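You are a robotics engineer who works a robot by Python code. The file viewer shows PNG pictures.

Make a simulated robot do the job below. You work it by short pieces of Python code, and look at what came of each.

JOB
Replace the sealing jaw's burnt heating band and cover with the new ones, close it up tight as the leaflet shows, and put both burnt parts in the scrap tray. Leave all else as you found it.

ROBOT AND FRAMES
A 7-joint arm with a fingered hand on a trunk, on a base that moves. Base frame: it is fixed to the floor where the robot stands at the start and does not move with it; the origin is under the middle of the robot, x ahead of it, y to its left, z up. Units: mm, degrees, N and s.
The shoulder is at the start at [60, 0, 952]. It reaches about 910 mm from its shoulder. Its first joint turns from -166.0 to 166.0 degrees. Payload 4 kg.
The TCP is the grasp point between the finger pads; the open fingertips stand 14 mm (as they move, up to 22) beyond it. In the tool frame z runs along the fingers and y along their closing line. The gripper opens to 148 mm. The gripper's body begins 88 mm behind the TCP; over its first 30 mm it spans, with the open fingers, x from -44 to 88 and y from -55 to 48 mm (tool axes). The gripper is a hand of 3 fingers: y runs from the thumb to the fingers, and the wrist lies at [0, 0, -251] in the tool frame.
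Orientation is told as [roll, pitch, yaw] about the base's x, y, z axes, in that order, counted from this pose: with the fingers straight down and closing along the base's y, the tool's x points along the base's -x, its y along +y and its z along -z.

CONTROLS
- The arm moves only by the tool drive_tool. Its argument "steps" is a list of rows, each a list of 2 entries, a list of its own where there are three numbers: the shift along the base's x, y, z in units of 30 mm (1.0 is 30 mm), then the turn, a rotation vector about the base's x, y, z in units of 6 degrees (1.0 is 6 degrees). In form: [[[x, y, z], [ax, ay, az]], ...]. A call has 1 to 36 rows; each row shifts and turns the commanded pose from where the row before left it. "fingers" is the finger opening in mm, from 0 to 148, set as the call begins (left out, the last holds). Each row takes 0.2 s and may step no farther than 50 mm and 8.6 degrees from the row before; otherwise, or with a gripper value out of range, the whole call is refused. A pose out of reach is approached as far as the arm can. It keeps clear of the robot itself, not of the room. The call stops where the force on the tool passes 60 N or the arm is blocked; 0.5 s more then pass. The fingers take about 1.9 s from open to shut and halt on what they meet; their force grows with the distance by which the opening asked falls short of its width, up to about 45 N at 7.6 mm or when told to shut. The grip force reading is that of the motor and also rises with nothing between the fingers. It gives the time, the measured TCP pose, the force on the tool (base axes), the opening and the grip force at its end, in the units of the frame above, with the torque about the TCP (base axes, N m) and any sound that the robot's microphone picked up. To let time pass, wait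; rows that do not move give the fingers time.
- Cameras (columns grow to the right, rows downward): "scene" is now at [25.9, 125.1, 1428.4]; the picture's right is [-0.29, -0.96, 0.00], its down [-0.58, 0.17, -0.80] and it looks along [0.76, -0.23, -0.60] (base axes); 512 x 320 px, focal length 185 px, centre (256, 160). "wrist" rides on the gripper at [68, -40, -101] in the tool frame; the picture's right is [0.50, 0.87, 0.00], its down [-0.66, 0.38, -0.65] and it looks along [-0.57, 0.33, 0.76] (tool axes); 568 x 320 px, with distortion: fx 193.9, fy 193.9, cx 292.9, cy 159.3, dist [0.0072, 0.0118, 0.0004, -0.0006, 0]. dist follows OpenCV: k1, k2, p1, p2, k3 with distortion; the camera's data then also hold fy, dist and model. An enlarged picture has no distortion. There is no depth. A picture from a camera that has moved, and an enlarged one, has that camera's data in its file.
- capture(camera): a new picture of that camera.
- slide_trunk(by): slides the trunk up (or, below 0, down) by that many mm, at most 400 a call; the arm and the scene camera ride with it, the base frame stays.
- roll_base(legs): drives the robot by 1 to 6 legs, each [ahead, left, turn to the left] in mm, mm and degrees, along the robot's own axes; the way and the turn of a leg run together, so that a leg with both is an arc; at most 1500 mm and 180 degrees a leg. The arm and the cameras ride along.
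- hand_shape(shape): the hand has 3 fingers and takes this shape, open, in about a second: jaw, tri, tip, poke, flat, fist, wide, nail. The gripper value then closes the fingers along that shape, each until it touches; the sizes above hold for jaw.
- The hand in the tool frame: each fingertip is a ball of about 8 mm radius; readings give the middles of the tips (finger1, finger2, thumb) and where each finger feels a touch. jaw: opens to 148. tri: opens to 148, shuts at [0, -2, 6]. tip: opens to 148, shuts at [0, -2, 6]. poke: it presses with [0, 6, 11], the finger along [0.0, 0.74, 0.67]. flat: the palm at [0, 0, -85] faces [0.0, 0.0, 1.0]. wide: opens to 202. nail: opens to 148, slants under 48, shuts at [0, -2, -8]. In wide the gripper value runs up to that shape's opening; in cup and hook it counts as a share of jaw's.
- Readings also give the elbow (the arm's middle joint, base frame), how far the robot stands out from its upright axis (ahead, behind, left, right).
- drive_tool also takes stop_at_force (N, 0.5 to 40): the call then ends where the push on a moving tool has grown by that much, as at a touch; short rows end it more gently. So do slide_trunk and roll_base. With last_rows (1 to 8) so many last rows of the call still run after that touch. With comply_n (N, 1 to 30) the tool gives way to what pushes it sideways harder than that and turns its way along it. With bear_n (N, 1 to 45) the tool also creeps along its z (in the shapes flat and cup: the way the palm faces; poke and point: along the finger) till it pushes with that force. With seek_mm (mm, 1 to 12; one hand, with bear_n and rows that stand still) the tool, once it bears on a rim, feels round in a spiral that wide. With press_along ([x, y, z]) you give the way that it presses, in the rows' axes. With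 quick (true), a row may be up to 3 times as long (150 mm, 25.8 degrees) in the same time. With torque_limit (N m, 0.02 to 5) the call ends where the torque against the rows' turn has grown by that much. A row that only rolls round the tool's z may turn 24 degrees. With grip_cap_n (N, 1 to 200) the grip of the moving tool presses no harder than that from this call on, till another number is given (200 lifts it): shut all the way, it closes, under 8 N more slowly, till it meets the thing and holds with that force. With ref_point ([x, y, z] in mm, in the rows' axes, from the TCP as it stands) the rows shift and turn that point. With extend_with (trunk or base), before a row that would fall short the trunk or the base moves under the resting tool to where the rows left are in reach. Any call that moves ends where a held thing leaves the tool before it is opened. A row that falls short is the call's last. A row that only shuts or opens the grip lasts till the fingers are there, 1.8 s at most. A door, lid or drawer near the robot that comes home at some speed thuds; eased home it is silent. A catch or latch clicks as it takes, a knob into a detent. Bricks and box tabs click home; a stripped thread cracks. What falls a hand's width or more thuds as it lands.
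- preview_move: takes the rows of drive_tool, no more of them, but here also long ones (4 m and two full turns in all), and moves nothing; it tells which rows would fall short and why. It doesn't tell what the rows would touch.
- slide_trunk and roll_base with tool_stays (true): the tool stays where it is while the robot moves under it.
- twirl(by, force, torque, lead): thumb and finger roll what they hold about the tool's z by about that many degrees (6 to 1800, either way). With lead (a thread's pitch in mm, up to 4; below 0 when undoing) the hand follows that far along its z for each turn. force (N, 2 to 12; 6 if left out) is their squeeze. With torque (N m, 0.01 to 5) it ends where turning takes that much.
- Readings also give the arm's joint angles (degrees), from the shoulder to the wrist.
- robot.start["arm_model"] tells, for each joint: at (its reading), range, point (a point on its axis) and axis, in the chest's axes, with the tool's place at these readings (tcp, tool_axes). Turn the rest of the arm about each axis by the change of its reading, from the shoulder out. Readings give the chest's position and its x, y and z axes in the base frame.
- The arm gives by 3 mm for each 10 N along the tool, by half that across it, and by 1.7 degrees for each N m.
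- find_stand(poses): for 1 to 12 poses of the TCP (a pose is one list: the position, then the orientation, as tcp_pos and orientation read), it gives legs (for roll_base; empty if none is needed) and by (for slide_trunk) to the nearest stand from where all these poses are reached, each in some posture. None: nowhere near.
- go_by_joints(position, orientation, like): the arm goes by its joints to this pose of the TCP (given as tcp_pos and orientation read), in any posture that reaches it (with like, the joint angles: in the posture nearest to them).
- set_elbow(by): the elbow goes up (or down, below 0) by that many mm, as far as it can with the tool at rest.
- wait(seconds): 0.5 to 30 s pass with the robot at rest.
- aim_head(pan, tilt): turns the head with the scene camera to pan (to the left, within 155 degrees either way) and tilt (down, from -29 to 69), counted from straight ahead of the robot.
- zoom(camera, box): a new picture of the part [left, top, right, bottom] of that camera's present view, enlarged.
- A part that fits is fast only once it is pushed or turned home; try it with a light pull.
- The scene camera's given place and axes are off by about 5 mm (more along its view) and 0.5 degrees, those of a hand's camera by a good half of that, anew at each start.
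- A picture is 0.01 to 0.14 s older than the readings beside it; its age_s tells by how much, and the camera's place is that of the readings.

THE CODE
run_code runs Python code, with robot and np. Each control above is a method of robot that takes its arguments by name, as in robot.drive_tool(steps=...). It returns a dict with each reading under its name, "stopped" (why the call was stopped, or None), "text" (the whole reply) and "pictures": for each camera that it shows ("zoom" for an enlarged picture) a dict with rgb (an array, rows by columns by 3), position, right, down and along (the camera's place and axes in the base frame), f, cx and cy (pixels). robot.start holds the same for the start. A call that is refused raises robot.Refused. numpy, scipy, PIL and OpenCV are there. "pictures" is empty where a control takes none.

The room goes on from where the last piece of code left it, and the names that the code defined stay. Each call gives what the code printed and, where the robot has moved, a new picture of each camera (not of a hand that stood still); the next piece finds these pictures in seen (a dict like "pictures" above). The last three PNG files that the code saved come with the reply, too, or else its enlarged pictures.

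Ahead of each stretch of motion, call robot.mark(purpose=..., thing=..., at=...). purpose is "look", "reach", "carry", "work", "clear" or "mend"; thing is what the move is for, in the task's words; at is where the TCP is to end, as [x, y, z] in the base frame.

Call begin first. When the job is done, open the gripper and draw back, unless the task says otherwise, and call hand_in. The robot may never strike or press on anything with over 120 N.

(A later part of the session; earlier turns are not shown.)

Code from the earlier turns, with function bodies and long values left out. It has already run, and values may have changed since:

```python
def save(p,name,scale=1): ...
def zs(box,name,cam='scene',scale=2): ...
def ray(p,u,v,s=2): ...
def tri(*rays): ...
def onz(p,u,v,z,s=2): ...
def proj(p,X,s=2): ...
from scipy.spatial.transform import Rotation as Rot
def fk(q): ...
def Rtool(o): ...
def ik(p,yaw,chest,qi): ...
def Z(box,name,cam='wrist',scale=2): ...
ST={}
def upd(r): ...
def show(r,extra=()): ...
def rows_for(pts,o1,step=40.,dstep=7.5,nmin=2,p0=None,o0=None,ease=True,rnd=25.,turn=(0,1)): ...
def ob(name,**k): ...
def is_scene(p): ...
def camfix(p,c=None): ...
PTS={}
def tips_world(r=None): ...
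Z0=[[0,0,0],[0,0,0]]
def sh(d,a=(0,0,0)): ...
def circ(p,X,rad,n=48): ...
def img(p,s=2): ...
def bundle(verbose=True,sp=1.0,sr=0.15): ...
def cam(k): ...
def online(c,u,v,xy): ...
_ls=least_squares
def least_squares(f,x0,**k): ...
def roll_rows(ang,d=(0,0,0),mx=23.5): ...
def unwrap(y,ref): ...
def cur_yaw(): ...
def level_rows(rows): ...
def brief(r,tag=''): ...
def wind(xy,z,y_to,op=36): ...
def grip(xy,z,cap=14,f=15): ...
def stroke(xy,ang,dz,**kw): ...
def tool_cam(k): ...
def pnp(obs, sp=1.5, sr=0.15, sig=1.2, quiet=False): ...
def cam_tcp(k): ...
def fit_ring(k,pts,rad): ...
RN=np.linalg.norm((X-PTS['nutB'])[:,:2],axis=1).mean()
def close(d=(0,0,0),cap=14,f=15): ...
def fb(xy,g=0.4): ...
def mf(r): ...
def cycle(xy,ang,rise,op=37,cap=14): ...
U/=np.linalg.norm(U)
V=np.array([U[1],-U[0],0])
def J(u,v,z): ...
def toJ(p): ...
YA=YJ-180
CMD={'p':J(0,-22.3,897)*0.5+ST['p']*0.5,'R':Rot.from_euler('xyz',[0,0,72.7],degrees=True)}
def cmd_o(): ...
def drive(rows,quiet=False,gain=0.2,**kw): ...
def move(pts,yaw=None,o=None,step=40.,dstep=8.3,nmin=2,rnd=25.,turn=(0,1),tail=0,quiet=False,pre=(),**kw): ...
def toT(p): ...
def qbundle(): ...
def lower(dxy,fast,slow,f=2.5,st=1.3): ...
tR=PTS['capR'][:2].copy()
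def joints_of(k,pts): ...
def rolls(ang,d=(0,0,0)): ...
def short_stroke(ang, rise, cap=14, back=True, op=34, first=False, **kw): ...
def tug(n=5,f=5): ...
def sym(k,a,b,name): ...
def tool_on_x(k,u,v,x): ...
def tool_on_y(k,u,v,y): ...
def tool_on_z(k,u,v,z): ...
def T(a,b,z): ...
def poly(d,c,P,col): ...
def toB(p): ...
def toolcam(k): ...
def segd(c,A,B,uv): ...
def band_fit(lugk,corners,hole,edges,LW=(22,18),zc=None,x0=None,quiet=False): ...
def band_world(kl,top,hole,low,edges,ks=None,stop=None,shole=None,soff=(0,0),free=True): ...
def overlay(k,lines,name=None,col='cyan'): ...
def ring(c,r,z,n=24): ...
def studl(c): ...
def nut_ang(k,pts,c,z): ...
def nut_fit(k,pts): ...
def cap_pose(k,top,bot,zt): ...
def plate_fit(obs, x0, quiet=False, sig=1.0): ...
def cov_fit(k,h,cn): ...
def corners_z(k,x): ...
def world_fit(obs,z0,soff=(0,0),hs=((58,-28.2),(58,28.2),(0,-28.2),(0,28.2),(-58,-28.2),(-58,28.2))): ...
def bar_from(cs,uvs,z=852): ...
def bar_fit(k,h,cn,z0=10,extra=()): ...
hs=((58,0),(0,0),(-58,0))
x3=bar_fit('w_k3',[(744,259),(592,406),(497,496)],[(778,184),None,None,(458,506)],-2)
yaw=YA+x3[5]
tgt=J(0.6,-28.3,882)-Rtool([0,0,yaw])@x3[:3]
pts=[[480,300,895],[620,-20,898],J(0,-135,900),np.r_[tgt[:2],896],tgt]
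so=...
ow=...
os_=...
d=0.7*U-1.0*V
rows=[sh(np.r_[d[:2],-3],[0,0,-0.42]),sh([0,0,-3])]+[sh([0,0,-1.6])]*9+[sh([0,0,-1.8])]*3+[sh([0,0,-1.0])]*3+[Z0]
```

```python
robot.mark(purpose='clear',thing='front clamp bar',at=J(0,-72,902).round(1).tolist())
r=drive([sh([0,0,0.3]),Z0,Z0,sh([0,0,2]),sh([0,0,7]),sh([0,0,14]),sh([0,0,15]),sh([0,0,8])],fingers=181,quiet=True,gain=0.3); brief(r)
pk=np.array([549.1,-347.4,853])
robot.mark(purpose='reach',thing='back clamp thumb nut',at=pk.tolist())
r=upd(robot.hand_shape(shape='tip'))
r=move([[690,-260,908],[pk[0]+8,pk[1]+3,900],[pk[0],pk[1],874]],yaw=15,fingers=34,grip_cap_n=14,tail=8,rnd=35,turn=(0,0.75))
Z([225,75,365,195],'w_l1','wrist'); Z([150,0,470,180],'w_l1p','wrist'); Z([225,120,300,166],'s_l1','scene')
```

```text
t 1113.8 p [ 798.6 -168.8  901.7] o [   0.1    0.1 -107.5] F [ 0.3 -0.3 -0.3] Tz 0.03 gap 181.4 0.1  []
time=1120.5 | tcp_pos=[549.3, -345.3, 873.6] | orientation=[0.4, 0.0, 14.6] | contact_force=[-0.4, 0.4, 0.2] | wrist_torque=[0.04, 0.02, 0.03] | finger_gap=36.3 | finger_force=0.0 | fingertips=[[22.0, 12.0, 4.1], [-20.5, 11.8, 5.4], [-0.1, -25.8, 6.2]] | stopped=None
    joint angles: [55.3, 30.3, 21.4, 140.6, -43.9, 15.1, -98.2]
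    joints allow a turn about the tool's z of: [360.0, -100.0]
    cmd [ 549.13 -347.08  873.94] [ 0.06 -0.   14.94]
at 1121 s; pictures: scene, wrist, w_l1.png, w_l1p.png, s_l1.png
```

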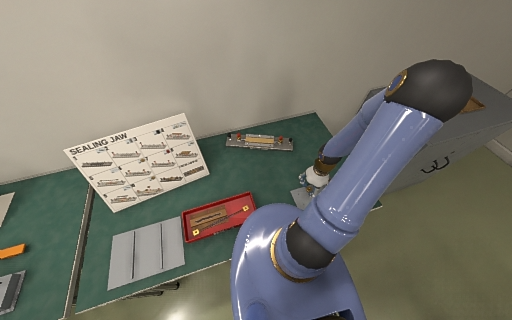

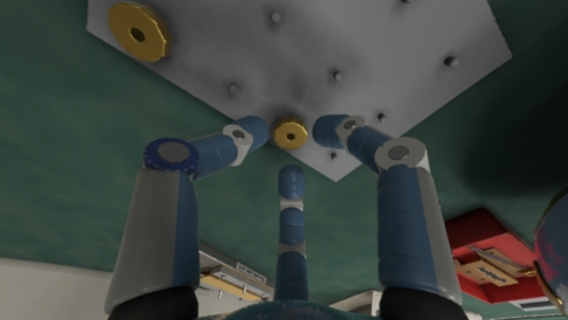

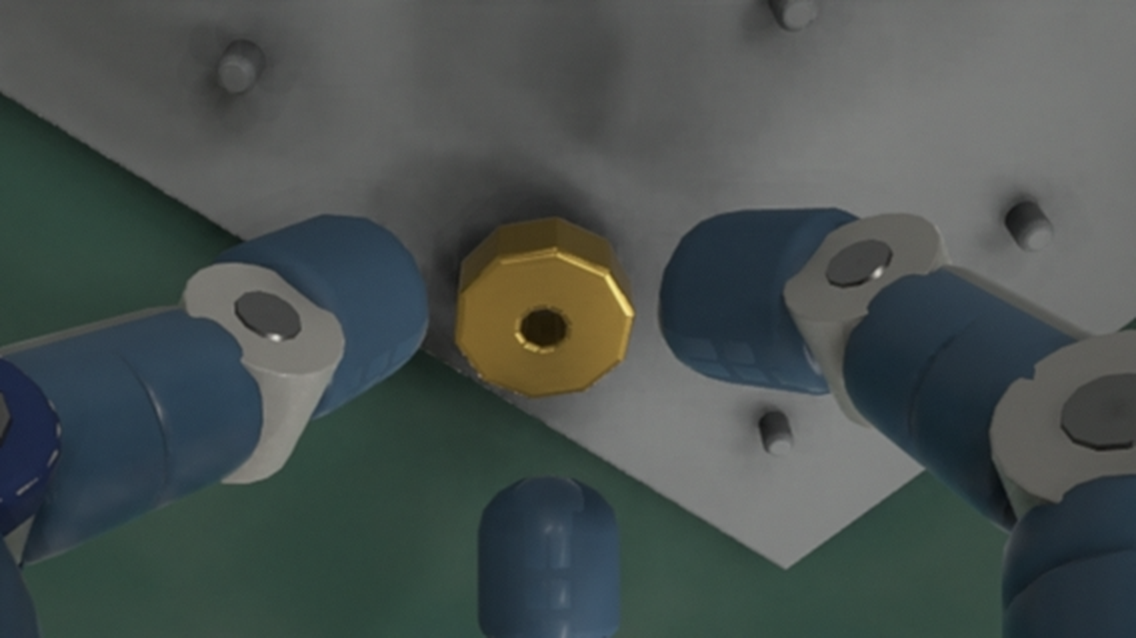

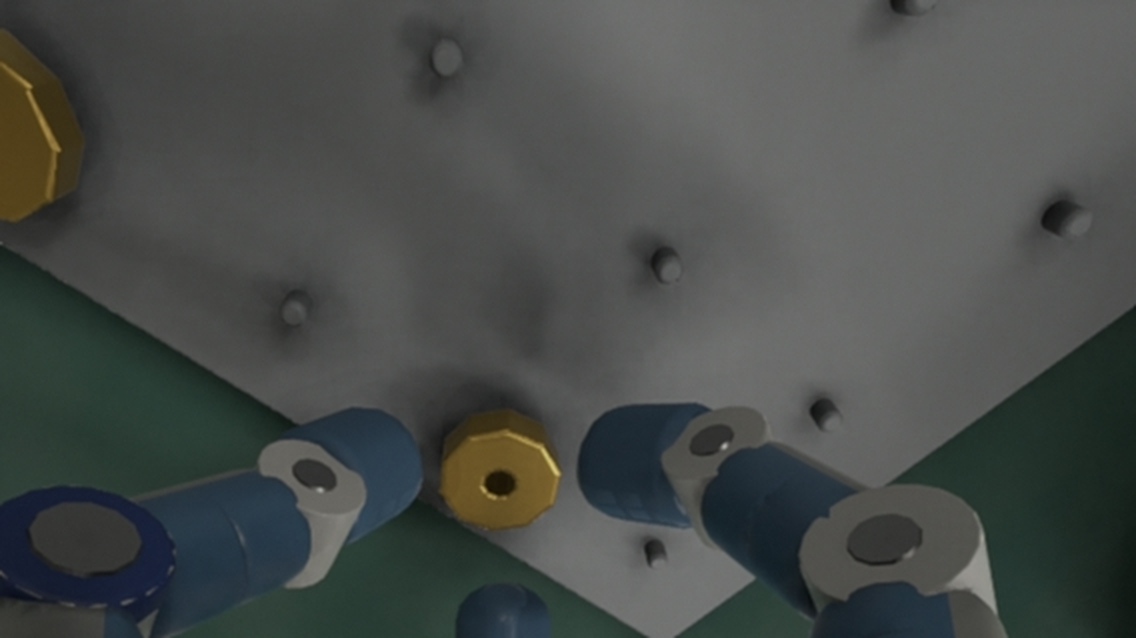

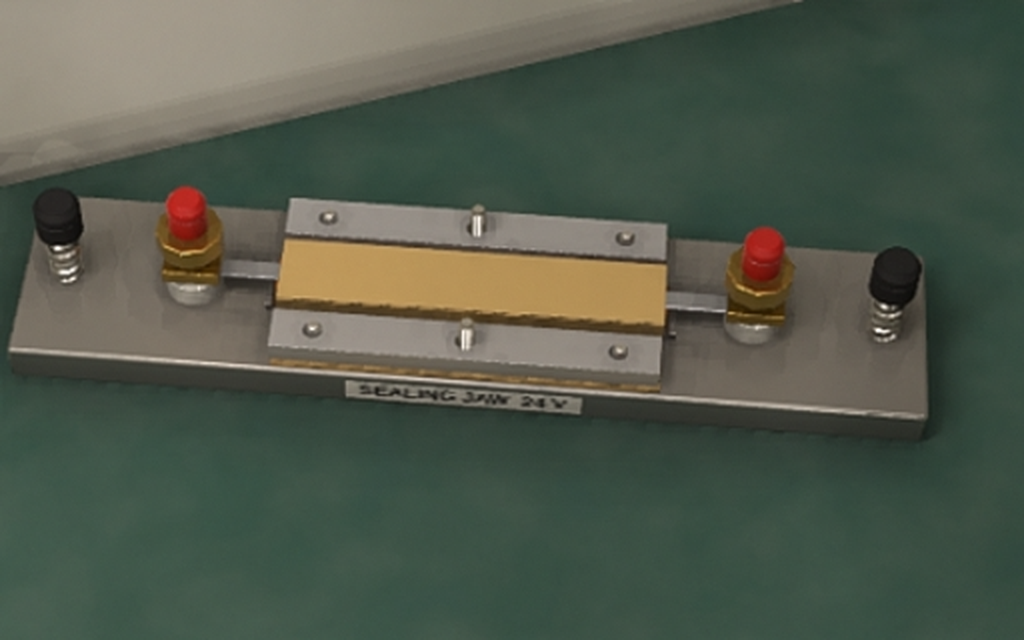

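```python
pnp([('w_l1p',(446,57),'peg6'),('w_l1p',(292,314),'peg2'),('w_l1p',(669,270),'peg5'),('w_l1p',(832,421),'peg4'),('w_l1p',(657,560),'peg0')])
tp,te=cam_tcp('w_l1'); n=onz(cam('w_l1'),543,329,850.4); print(tp,n,CMD['p'])
d=(n[:2]-CMD['p'][:2])*0.3+(n[:2]-tp[:2])*0.5
r=lower(d,tp[2]-852.4-4,4,f=4)
r=drive([Z0]*5,fingers=15,grip_cap_n=14)
Z([250,110,340,180],'w_l2','wrist')
sB=np.array([891.7,-199.1]); print(PTS['studB'])
if 18<r['finger_gap']<25 and r['finger_force']>8:
    robot.mark(purpose='carry',thing='back clamp thumb nut',at=[891.7,-199.1,877])
    p=CMD['p'].copy()
    r=move([[p[0],p[1],895],[700,-275,912],[sB[0]-15,sB[1]-5,912],[sB[0],sB[1],895]],yaw=98,pre=[sh([0,0,3]),sh([0,0,6])],tail=6,rnd=30,turn=(0.1,0.9))
    Z([250,110,340,180],'w_l3','wrist'); Z([150,0,470,220],'w_l3p','wrist')
```

```text
pose fix [ 0.01 -0.23 -0.91] [ 0.04 -0.01 -0.06] res [-0.04  0.72 -0.14 -1.39  0.29 -0.28 -0.81 -0.27  0.77  1.24]
[ 548.68 -346.46  872.98] [ 549.84 -346.72  850.4 ] [ 549.13 -347.08  873.94]
time=1122.7 | tcp_pos=[549.3, -346.7, 852.9] | orientation=[0.4, 0.0, 14.6] | contact_force=[0.0, 0.3, 0.1] | wrist_torque=[0.03, -0.02, -0.04] | finger_gap=36.3 | finger_force=0.2 | fingertips=[[22.0, 12.0, 4.1], [-20.5, 11.8, 5.4], [-0.1, -25.8, 6.2]] | stopped=None
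    joint angles: [49.6, 33.7, 15.1, 140.0, -47.6, 11.0, -94.4]
    joints allow a turn about the tool's z of: [360.0, -100.0]
    cmd [ 549.8  -347.03  853.27] [ 0.13 -0.   14.87]
time=1124.7 | tcp_pos=[549.2, -346.7, 852.8] | orientation=[0.4, 0.0, 14.6] | contact_force=[-0.5, -0.3, -0.3] | wrist_torque=[-0.01, 0.02, -0.02] | finger_gap=26.4 | finger_force=13.9 | fingertips=[[15.3, 9.1, 3.5], [-15.0, 8.8, 4.9], [-0.2, -18.0, 3.3]] | stopped=None
    mean force: [-0.27, 0.04, 0.15]
    touch: [[9.7, 6.5, 4.4], [-11.3, 6.1, 5.3], [-0.3, -12.8, 3.7]]
    joint angles: [49.6, 33.7, 15.1, 140.0, -47.6, 11.0, -94.3]
    joints allow a turn about the tool's z of: [360.0, -100.0]
    cmd [ 549.68 -346.96  853.17] [ 0.18 -0.   14.82]
[ 891.57 -198.58  866.68]
at 1125 s; pictures: scene, wrist, w_l2.png
```

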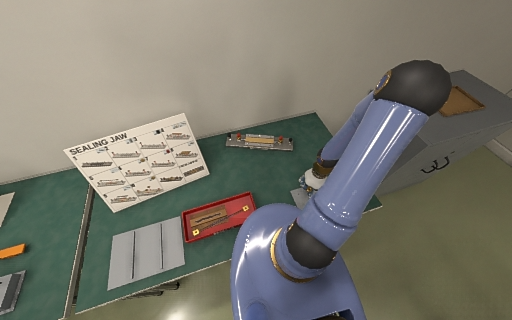

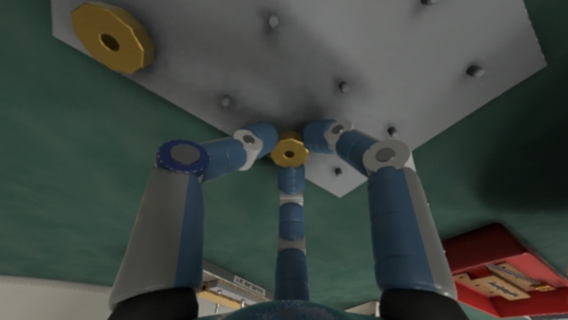

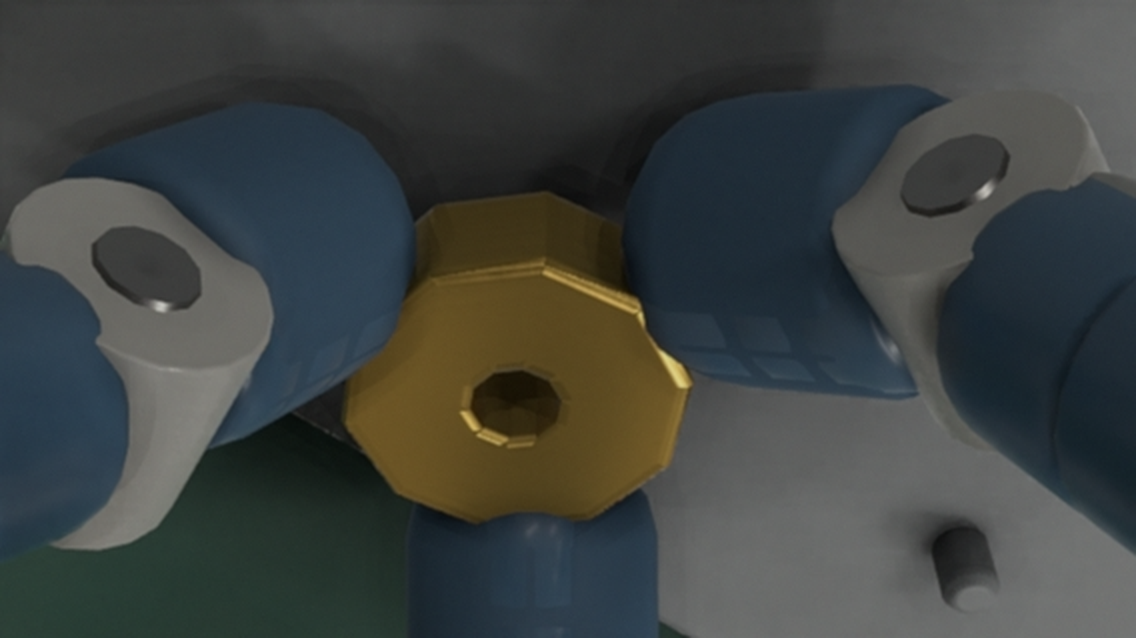

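```python
robot.mark(purpose='carry',thing='back clamp thumb nut',at=[891.7,-199.1,877])
p=CMD['p'].copy(); sB=np.array([891.6,-198.9])
r=move([[p[0],p[1],895],[700,-275,912],[sB[0]-15,sB[1]-5,912],[sB[0]-1,sB[1]-1,895]],yaw=98,pre=[sh([0,0,3]),sh([0,0,6])],tail=6,rnd=30,turn=(0.1,0.9))
Z([250,110,340,180],'w_l3','wrist'); Z([150,0,470,220],'w_l3p','wrist')
```

```text
time=1129.4 | tcp_pos=[890.6, -199.8, 894.9] | orientation=[-0.1, 0.3, 97.8] | contact_force=[0.2, -0.5, -0.2] | wrist_torque=[-0.03, 0.01, -0.01] | finger_gap=26.8 | finger_force=13.3 | fingertips=[[14.1, 8.4, 4.0], [-15.0, 8.8, 4.9], [-0.2, -18.0, 3.3]] | stopped=None
    touch: [[9.4, 6.1, 5.0], [-11.3, 5.4, 2.9], [-2.0, -13.1, 4.8]]
    joint angles: [26.9, 65.7, 47.0, 71.8, -49.0, 62.5, -162.9]
    joints allow a turn about the tool's z of: [360.0, -10.0]
    cmd [ 890.6  -199.89  894.99] [-0.01  0.05 97.97]
at 1129 s; pictures: scene, wrist, w_l3.png, w_l3p.png
```

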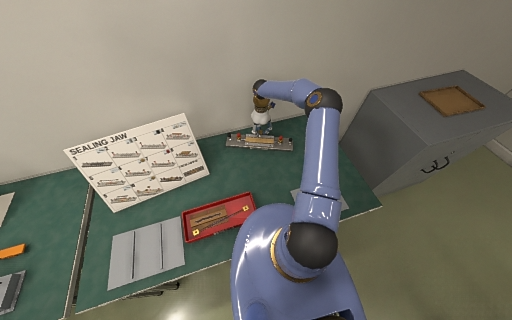

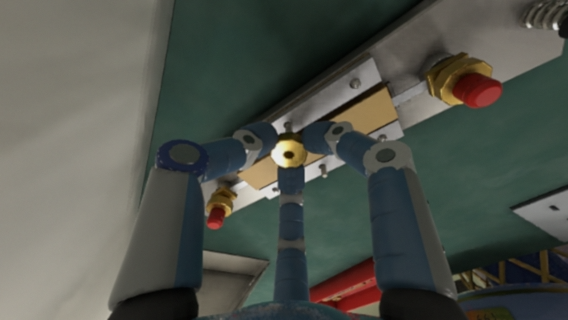

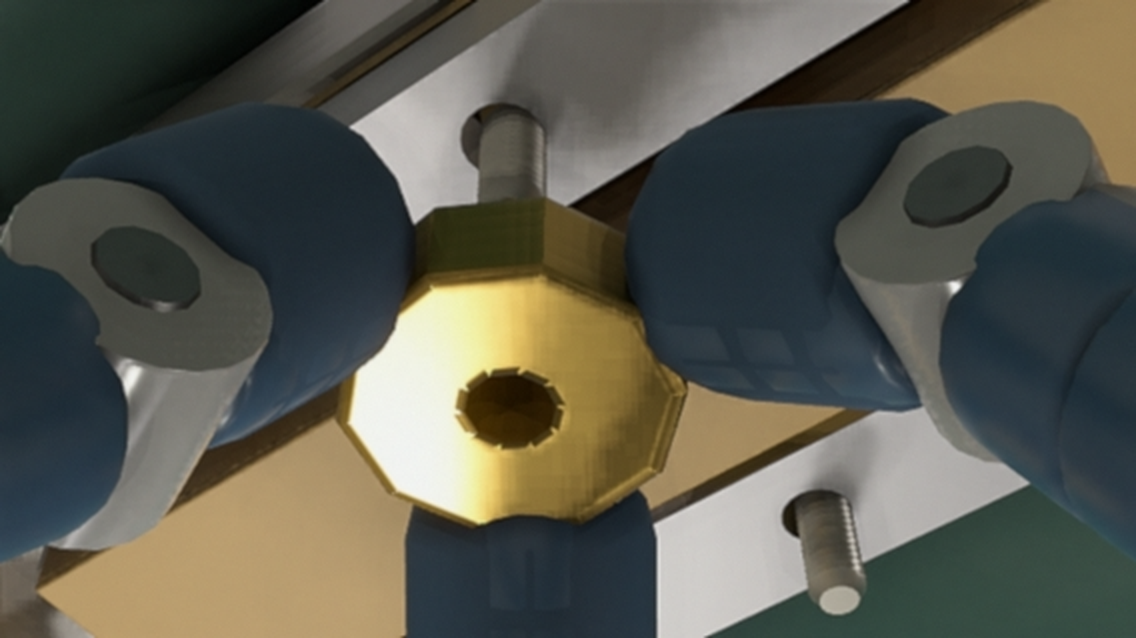

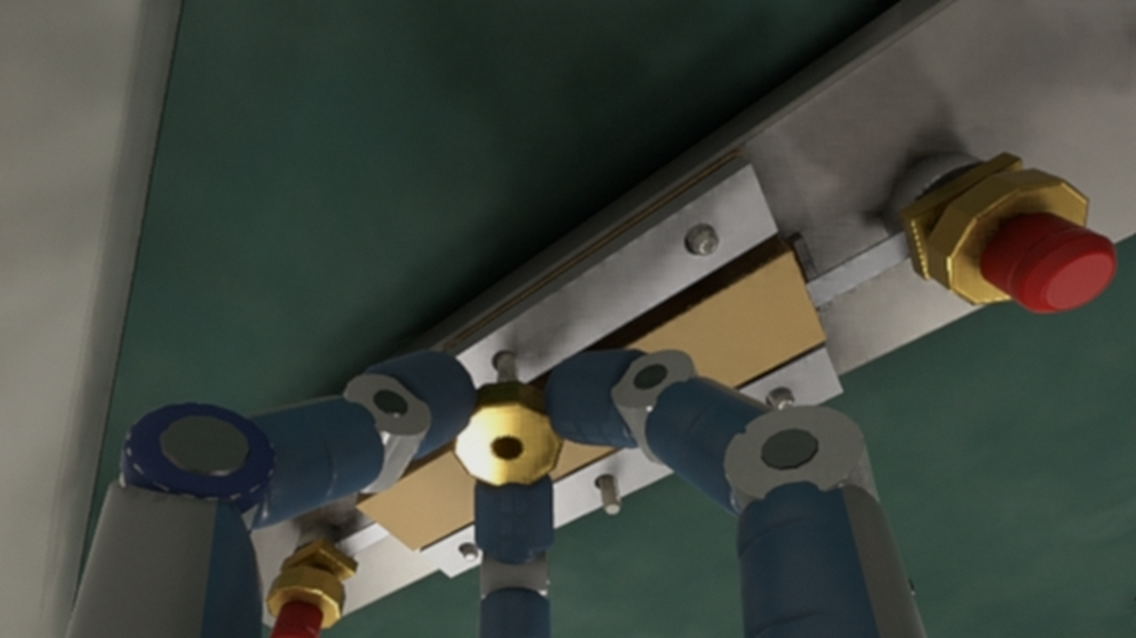

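```python
pnp([('w_l3',(839,600),'studF'),('w_l3p',(707,243),'pinBR'),('w_l3p',(468,552),'pinFL'),('w_l3p',(1081,279),np.r_[tR,893.2])],sig=2)
tp,te=cam_tcp('w_l3'); print(tp,te)
n,res=fit_ring('w_l3',[(433,277),(545,265),(641,309),(687,391),(662,472),(583,522),(476,526),(389,492),(337,417)],RN); print(n,res.round(2))
print('bore',onz(cam('w_l3'),511,409,n[2]))
print('stud base',onz(cam('w_l3'),513,139,854.8),'F base',onz(cam('w_l3'),824,519,854.8),PTS['studF'])
overlay('w_l3',[ring(sB,3,854.8),ring(sB,3,865.2),ring(n,RN,n[2]),ring(n,RN,n[2]-8)])
```

```text
pose fix [-0.11  0.5   0.39] [-0.01 -0.01 -0.04] res [-1.72 -2.3   0.99  0.66  2.8   5.23  0.85  1.2 ]
[ 890.12 -200.38  893.54] [-0.15  0.28 97.77]
[ 890.21 -197.29  889.37] [-0.08 -0.03 -0.11  0.05  0.2   0.03 -0.35  0.03  0.25]
bore [ 890.12 -196.98  889.37]
stud base [ 891.96 -198.86  854.8 ] F base [ 838.48 -182.01  854.8 ] [ 838.29 -181.85  866.26]
at 1129 s; pictures: w_l3o.png
```

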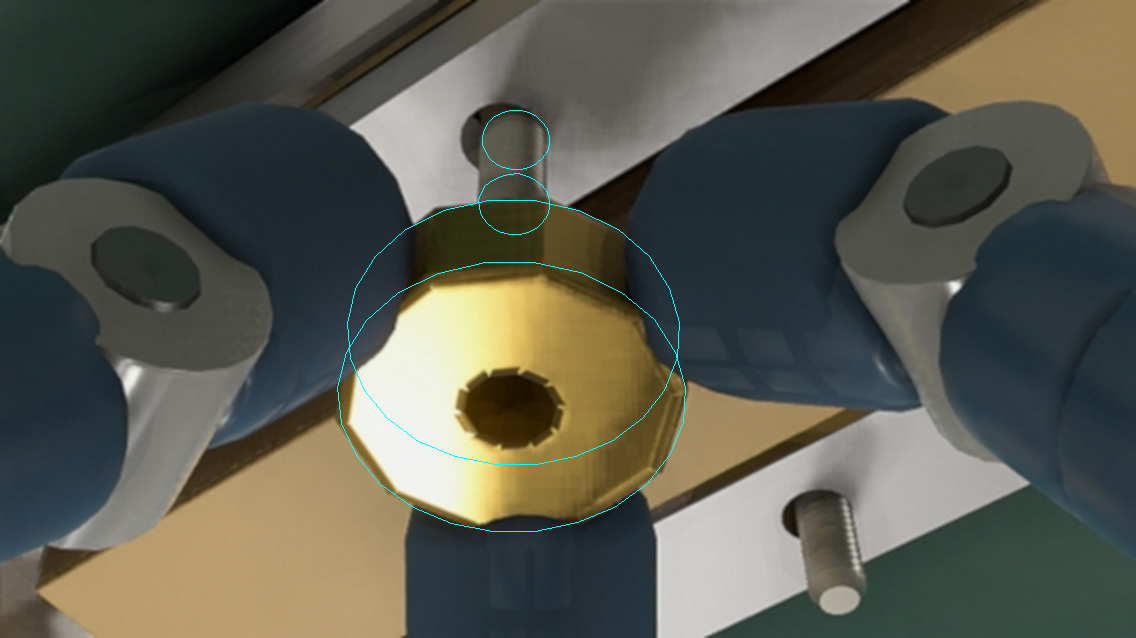

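```python
rows=[sh([1.4,-1.4,-1.8]),sh([0,0,-2])]+[sh([0,0,-1.4])]*10+[Z0]
r=drive(rows,stop_at_force=4)
Z([250,110,340,180],'w_l4','wrist')
```

```text
time=1131.8 | tcp_pos=[892.7, -202.9, 884.2] | orientation=[-0.1, 0.3, 97.8] | contact_force=[-1.0, 0.1, -0.4] | wrist_torque=[0.0, -0.03, -0.04] | finger_gap=27.3 | finger_force=13.8 | fingertips=[[14.1, 8.4, 4.0], [-15.3, 7.7, 4.3], [-0.2, -18.0, 3.3]] | stopped=stopped in row 9: the force on the tool changed by as much as was asked; the commanded pose now lies on the row's line, as far along as the tool got
    touch: [[9.8, 5.4, 4.0], [-11.1, 6.5, 4.2], [-0.8, -13.5, 3.6]]
    joint angles: [27.3, 67.4, 48.0, 71.3, -50.9, 62.5, -162.3]
    joints allow a turn about the tool's z of: [360.0, -10.0]
    stopped in row 9: the force on the tool changed by as much as was asked; the commanded pose now lies on the row's line, as far along as the tool got
    cmd [ 892.7 -202.9  884.2] [-0.01  0.05 97.97]
at 1132 s; pictures: scene, wrist, w_l4.png
```

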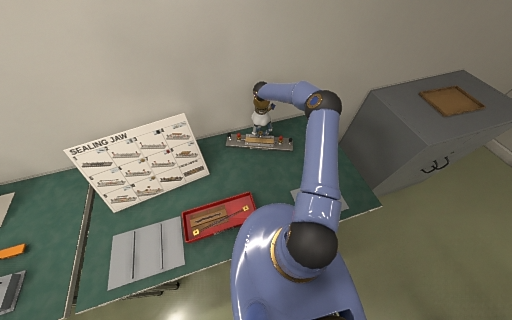

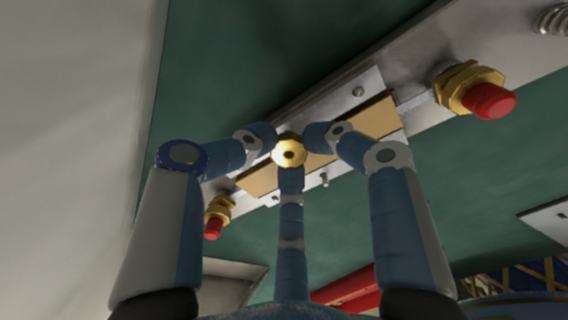

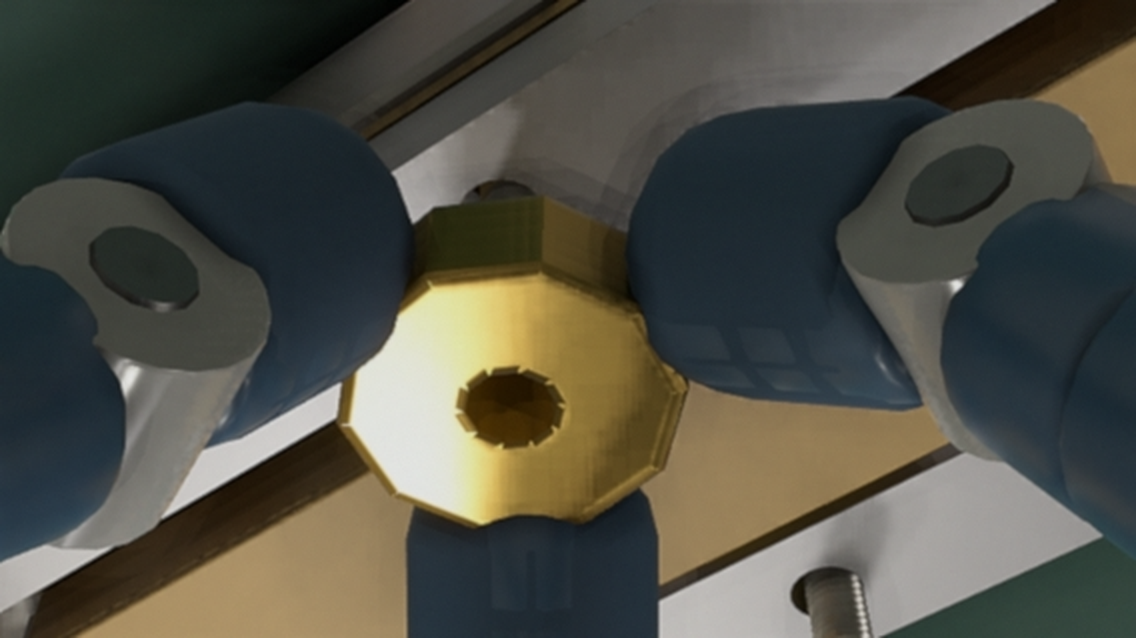

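```python
Z([150,0,470,220],'w_l4p','wrist'); Z([250,128,272,143],'s_l4','scene')
```

```text
at 1132 s; pictures: w_l4p.png, s_l4.png
```

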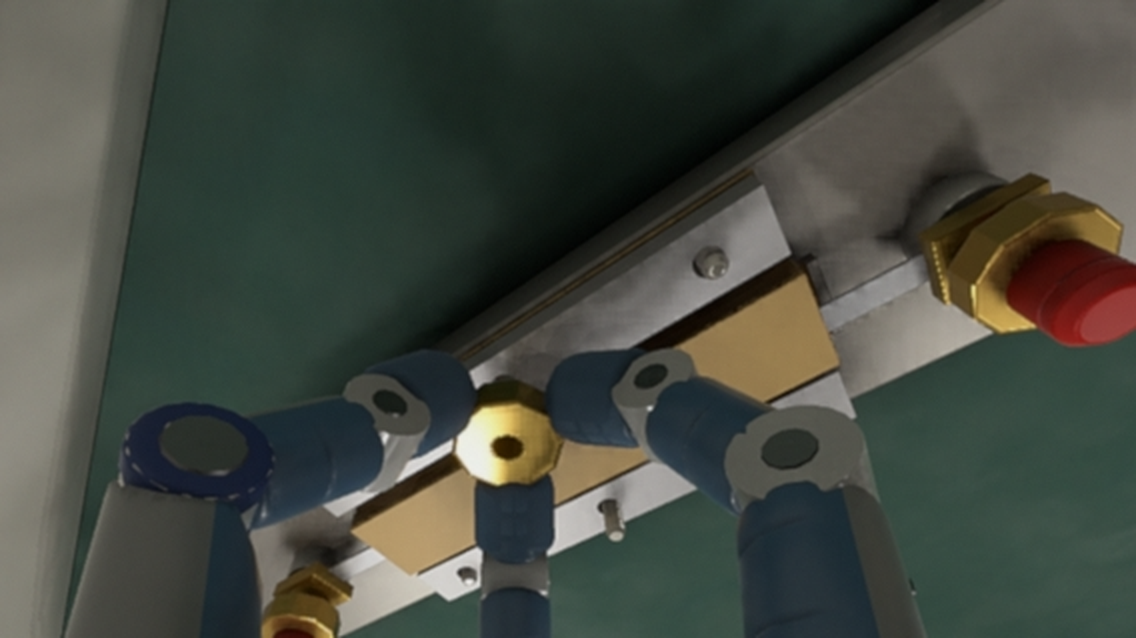

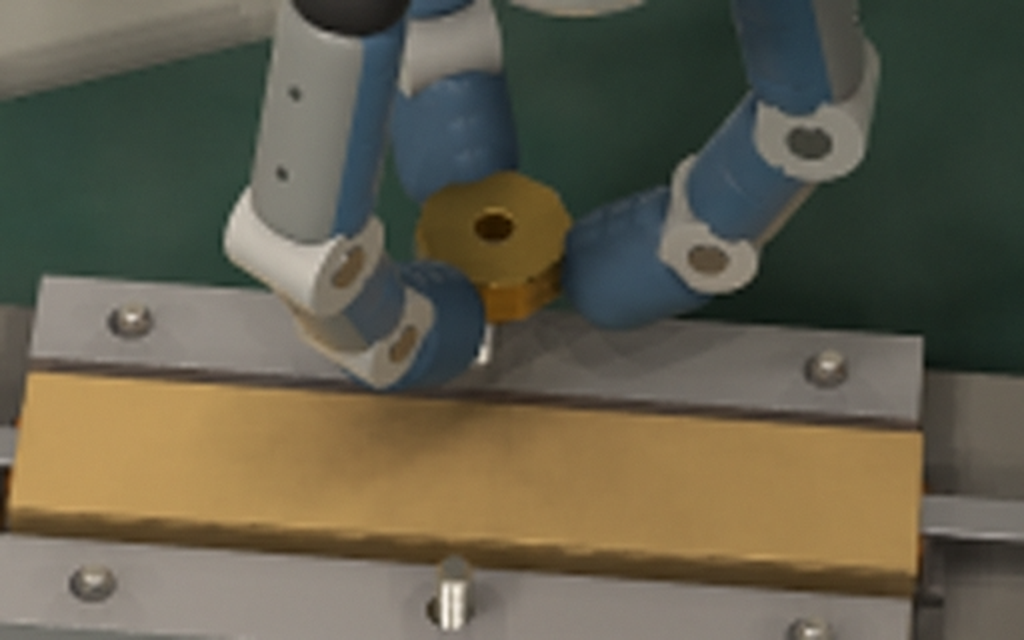

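```python
pnp([('w_l4p',(617,536),'studF'),('w_l4p',(717,268),'pinBR'),('w_l4p',(466,577),'pinFL'),('w_l4',(836,598),np.r_[PTS['studF'][:2],854.8]),('w_l4',(506,213),np.r_[891.9,-198.9,854.8])],sig=2)
tp,te=cam_tcp('w_l4'); print(tp,te)
so=np.mean([np.array([131.5,318])-proj(cam('s_l4'),PTS['pinBL']),np.array([828.5,366])-proj(cam('s_l4'),PTS['pinBR']),np.array([455.5,568])-proj(cam('s_l4'),PTS['studF'])],0); print(so)
print('tri',tri(ray(cam('w_l4'),511.5,408),ray(cam('s_l4'),494-so[0],227-so[1])))
# free 10-gon fit with tilt
def nut6(k,pts,low=(),z0=880):
    c=cam(k)
    n0,_=fit_ring(k,pts,RN); a0=np.degrees(np.arctan2(*(onz(c,*pts[0],n0[2])[:2]-n0[:2])[::-1]))
    def f(x):
        R=Rot.from_rotvec(np.radians([x[3],x[4],0])).as_matrix(); V_=lambda i,h:x[:3]+R@np.array([RN*np.cos(np.radians(x[5]-36*i)),RN*np.sin(np.radians(x[5]-36*i)),-h])
        return np.concatenate([(proj(c,V_(i,0))-np.array(uv)-0.5)/2 for i,uv in enumerate(pts)]+[(proj(c,V_(i,x[6]))-np.array(uv)-0.5)/2 for i,uv in low]+[[(x[6]-8)/0.3]])
    s=_ls(f,np.r_[n0,0,0,a0,8]); x=s.x; ax=Rot.from_rotvec(np.radians([x[3],x[4],0])).apply([0,0,1])
    print('top',x[:3],'tilt',x[3:5],'h',x[6],'bottom',x[:3]-16.3*ax,'res',s.fun.round(1)); return x
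x=nut6('w_l4',[(432,275),(542,262),(641,307),(688,390),(663,471),(584,522),(477,527),(390,492),(337,417)],[(0,(435,208)),(1,(544,196))])
x=nut6('w_l2',[(435,274),(546,257),(640,300),(692,384),(670,466),(590,521),(484,525),(396,494),(343,420)],[(0,(437,205)),(1,(547,191))])
```

```text
pose fix [-0.34  0.52 -1.89] [ 0.06 -0.05 -0.06] res [-2.33 -1.03  0.53 -2.2   2.64  4.89 -3.47 -1.    2.7   0.67]
[ 890.64 -201.55  883.24] [-0.16  0.13 97.71]
[0.44 1.08]
tri (array([ 892.97, -201.02,  883.67]), [0.3, 0.3])
top [ 891.57 -199.38  880.47] tilt [-0.99  0.4 ] h 8.103506166241429 bottom [ 891.46 -199.66  864.18] res [-1.8 -1.1  0.7  0.1  1.2  0.8 -0.8 -0.4 -1.  -0.8 -0.6 -0.6  2.   0.9 -0.7 -0.3  0.   0.9  0.4 -0.2  0.7  0.6  0.3]
top [ 551.69 -347.16  848.63] tilt [ 0.81 -0.23] h 8.358900997113087 bottom [ 551.75 -346.93  832.33] res [-1.8 -1.6 -0.1  0.3  3.1  1.2 -0.7 -0.5 -1.6 -0.6 -0.2 -1.2  2.   1.9 -0.4 -0.7 -0.1  0.1  0.3  0.2 -0.4  0.9  1.2]
at 1132 s; pictures: none, as the robot has not moved
```

```python
robot.mark(purpose='mend',thing='back clamp thumb nut',at=[890.3,-199.9,877])
rows=[sh([-0.3,0.9,0.8]),sh([-0.3,0.9,0])]+[sh([0,0,-1.2])]*9+[Z0]
r=drive(rows,stop_at_force=4)
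Z([250,110,340,180],'w_l5','wrist'); Z([250,128,272,143],'s_l5','scene')
```

```text
time=1134.4 | tcp_pos=[890.0, -198.9, 875.0] | orientation=[-0.1, 0.3, 97.8] | contact_force=[-0.9, -0.7, -0.4] | wrist_torque=[-0.02, -0.03, -0.01] | finger_gap=26.3 | finger_force=14.0 | fingertips=[[14.8, 8.9, 3.7], [-15.1, 9.3, 4.0], [-0.2, -18.0, 3.3]] | stopped=None
    touch: [[9.9, 6.5, 3.4], [-10.6, 5.8, 4.1], [-0.8, -13.2, 4.3]]
    joint angles: [27.0, 68.0, 47.5, 71.4, -51.2, 61.6, -161.9]
    joints allow a turn about the tool's z of: [360.0, -10.0]
    cmd [ 891.68 -200.66  874.36] [-0.03  0.1  97.94]
at 1134 s; pictures: scene, wrist, w_l5.png, s_l5.png
```

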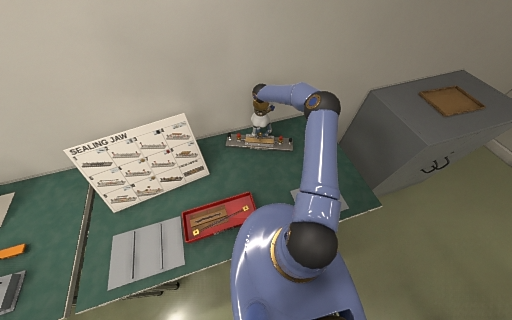

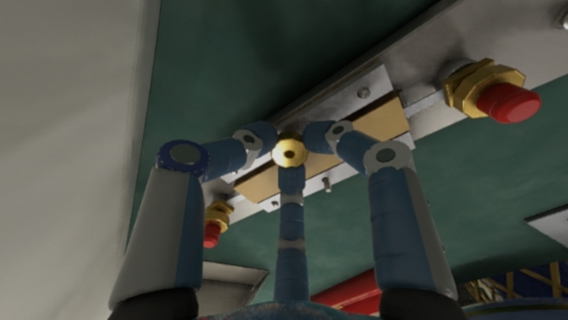

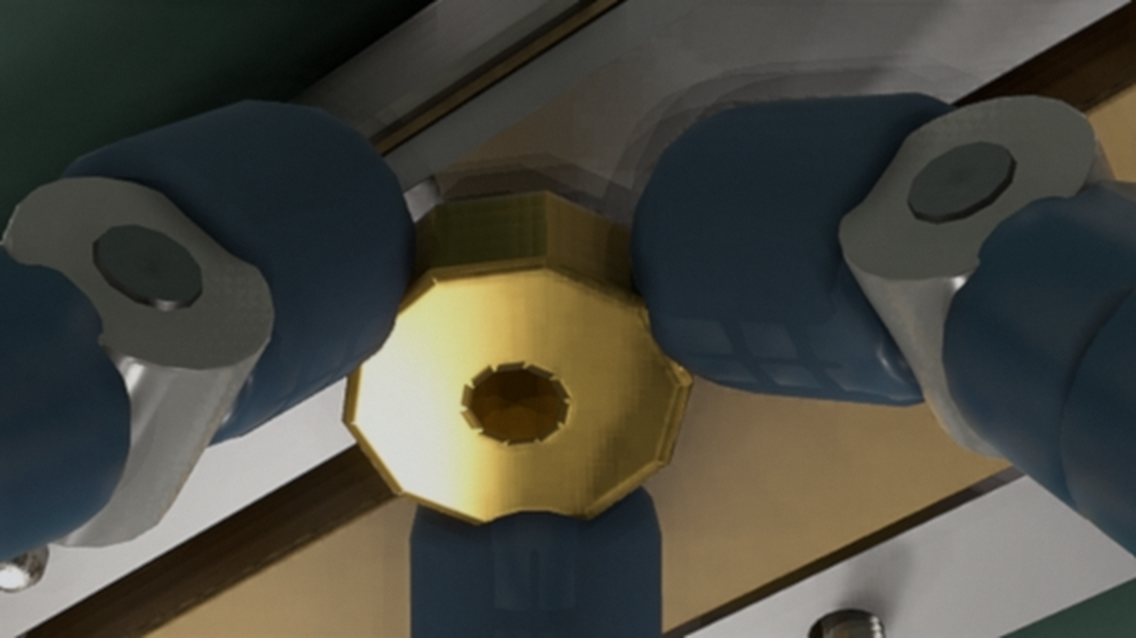

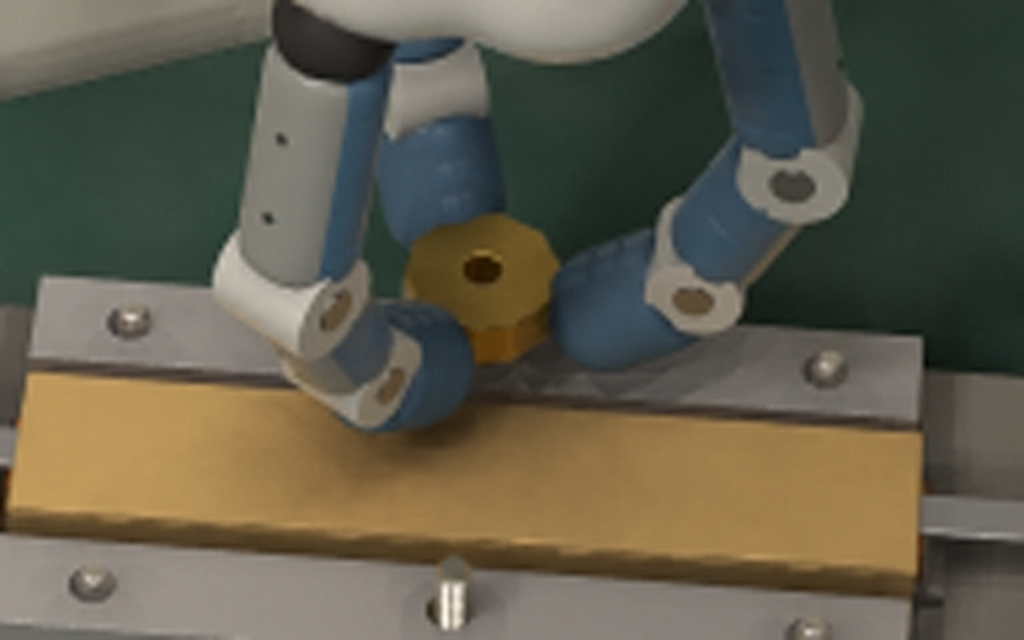

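```python
robot.mark(purpose='carry',thing='back clamp thumb nut',at=[890.5,-199.6,874.5])
print('top z',online(cam('s_l5'),483-so[0],269-so[1],[891.9,-198.9]))
r=drive([sh([0,0,-0.7])]*4+[Z0],stop_at_force=3)
Z([250,128,272,143],'s_l6','scene')
```

```text
top z [ 891.9  -198.92  875.42]
time=1135.6 | tcp_pos=[890.2, -198.8, 875.1] | orientation=[-0.1, 0.3, 97.8] | contact_force=[-0.1, -1.9, -1.2] | wrist_torque=[0.0, 0.0, 0.03] | finger_gap=26.3 | finger_force=14.1 | fingertips=[[14.8, 8.9, 3.7], [-15.1, 9.3, 4.0], [-0.2, -18.0, 3.3]] | stopped=stopped in row 3: the force on the tool changed by as much as was asked; the commanded pose now lies on the row's line, as far along as the tool got
    touch: [[10.6, 7.1, 3.7], [-11.3, 5.9, 3.5], [-0.6, -12.7, 4.0]]
    joint angles: [26.9, 68.0, 47.5, 71.4, -51.2, 61.6, -161.9]
    joints allow a turn about the tool's z of: [360.0, -10.0]
    stopped in row 3: the force on the tool changed by as much as was asked; the commanded pose now lies on the row's line, as far along as the tool got
    cmd [ 890.2 -198.8  875.1] [-0.03  0.1  97.94]
at 1136 s; pictures: scene, wrist, s_l6.png
```

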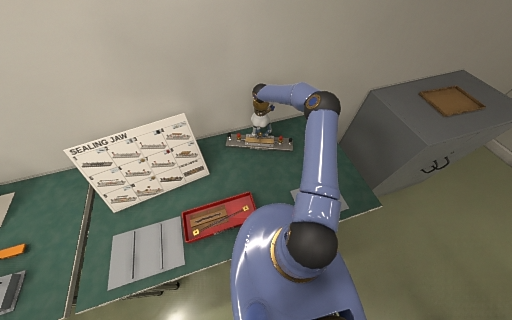

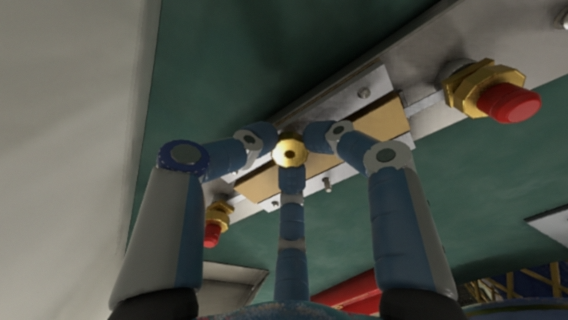

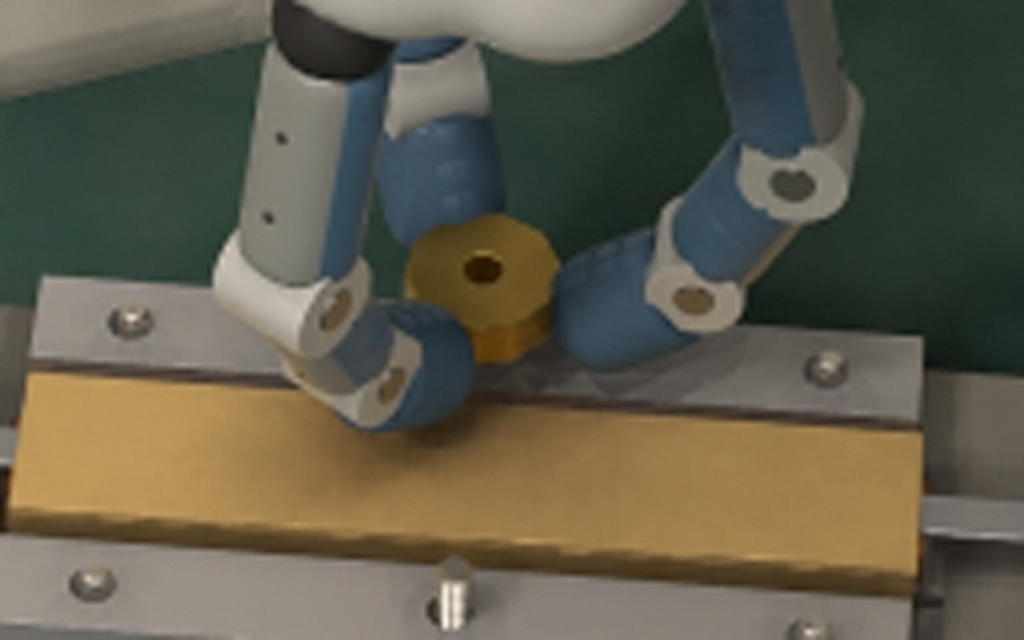

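```python
robot.mark(purpose='work',thing='back clamp thumb nut',at=[891.6,-199,874])
def tcycle(xy,ang,z,op=37,cap=14,lim=0.22):
    F=mf(ST['r']); e=fb(xy,0.3)+np.r_[F[:2]*0.1,0]
    dz=np.clip(z-CMD['p'][2],-0.5,1.0)
    r=drive([Z0]*2+roll_rows(-ang,e+[0,0,dz]),fingers=op,quiet=True,gain=0.1)
    r=close(fb(xy,0.3),cap=cap); F=mf(r); brief(r,'grip')
    r=drive(roll_rows(ang,np.r_[F[:2]*0.15,ang/360])+[Z0,Z0],quiet=True,gain=0.1,torque_limit=lim); brief(r,'turn'); return r
r=drive([sh([0.3,0,-0.5])]+roll_rows(-260,[0.9,-0.2,-0.7])+[Z0,Z0],quiet=True,gain=0.1,torque_limit=0.22); brief(r,'turn')
Z([250,110,340,180],'w_l7','wrist')
if not r['stopped']:
    r=tcycle(sB,-260,874.8)
Z([250,110,340,180],'w_l8','wrist'); Z([250,128,272,143],'s_l8','scene')
```

```text
turn t 1138.9 p [ 892.4 -200.3  876.7] o [  -0.2    0.  -162.7] F [-1.07 -2.96 -1.11] Tz 0.01 gap 25.6 13.9  []
grip t 1144.9 p [ 892.2 -199.7  875.7] o [ 0.   0.3 97.9] F [-1.52  0.95  0.08] Tz -0.04 gap 24.7 9.8  []
turn t 1148.0 p [ 891.6 -198.5  875.3] o [  -0.1   -0.2 -162.3] F [-2.05  0.04 -0.02] Tz 0.03 gap 23.9 14.4  []
at 1148 s; pictures: scene, wrist, w_l7.png, w_l8.png, s_l8.png
```

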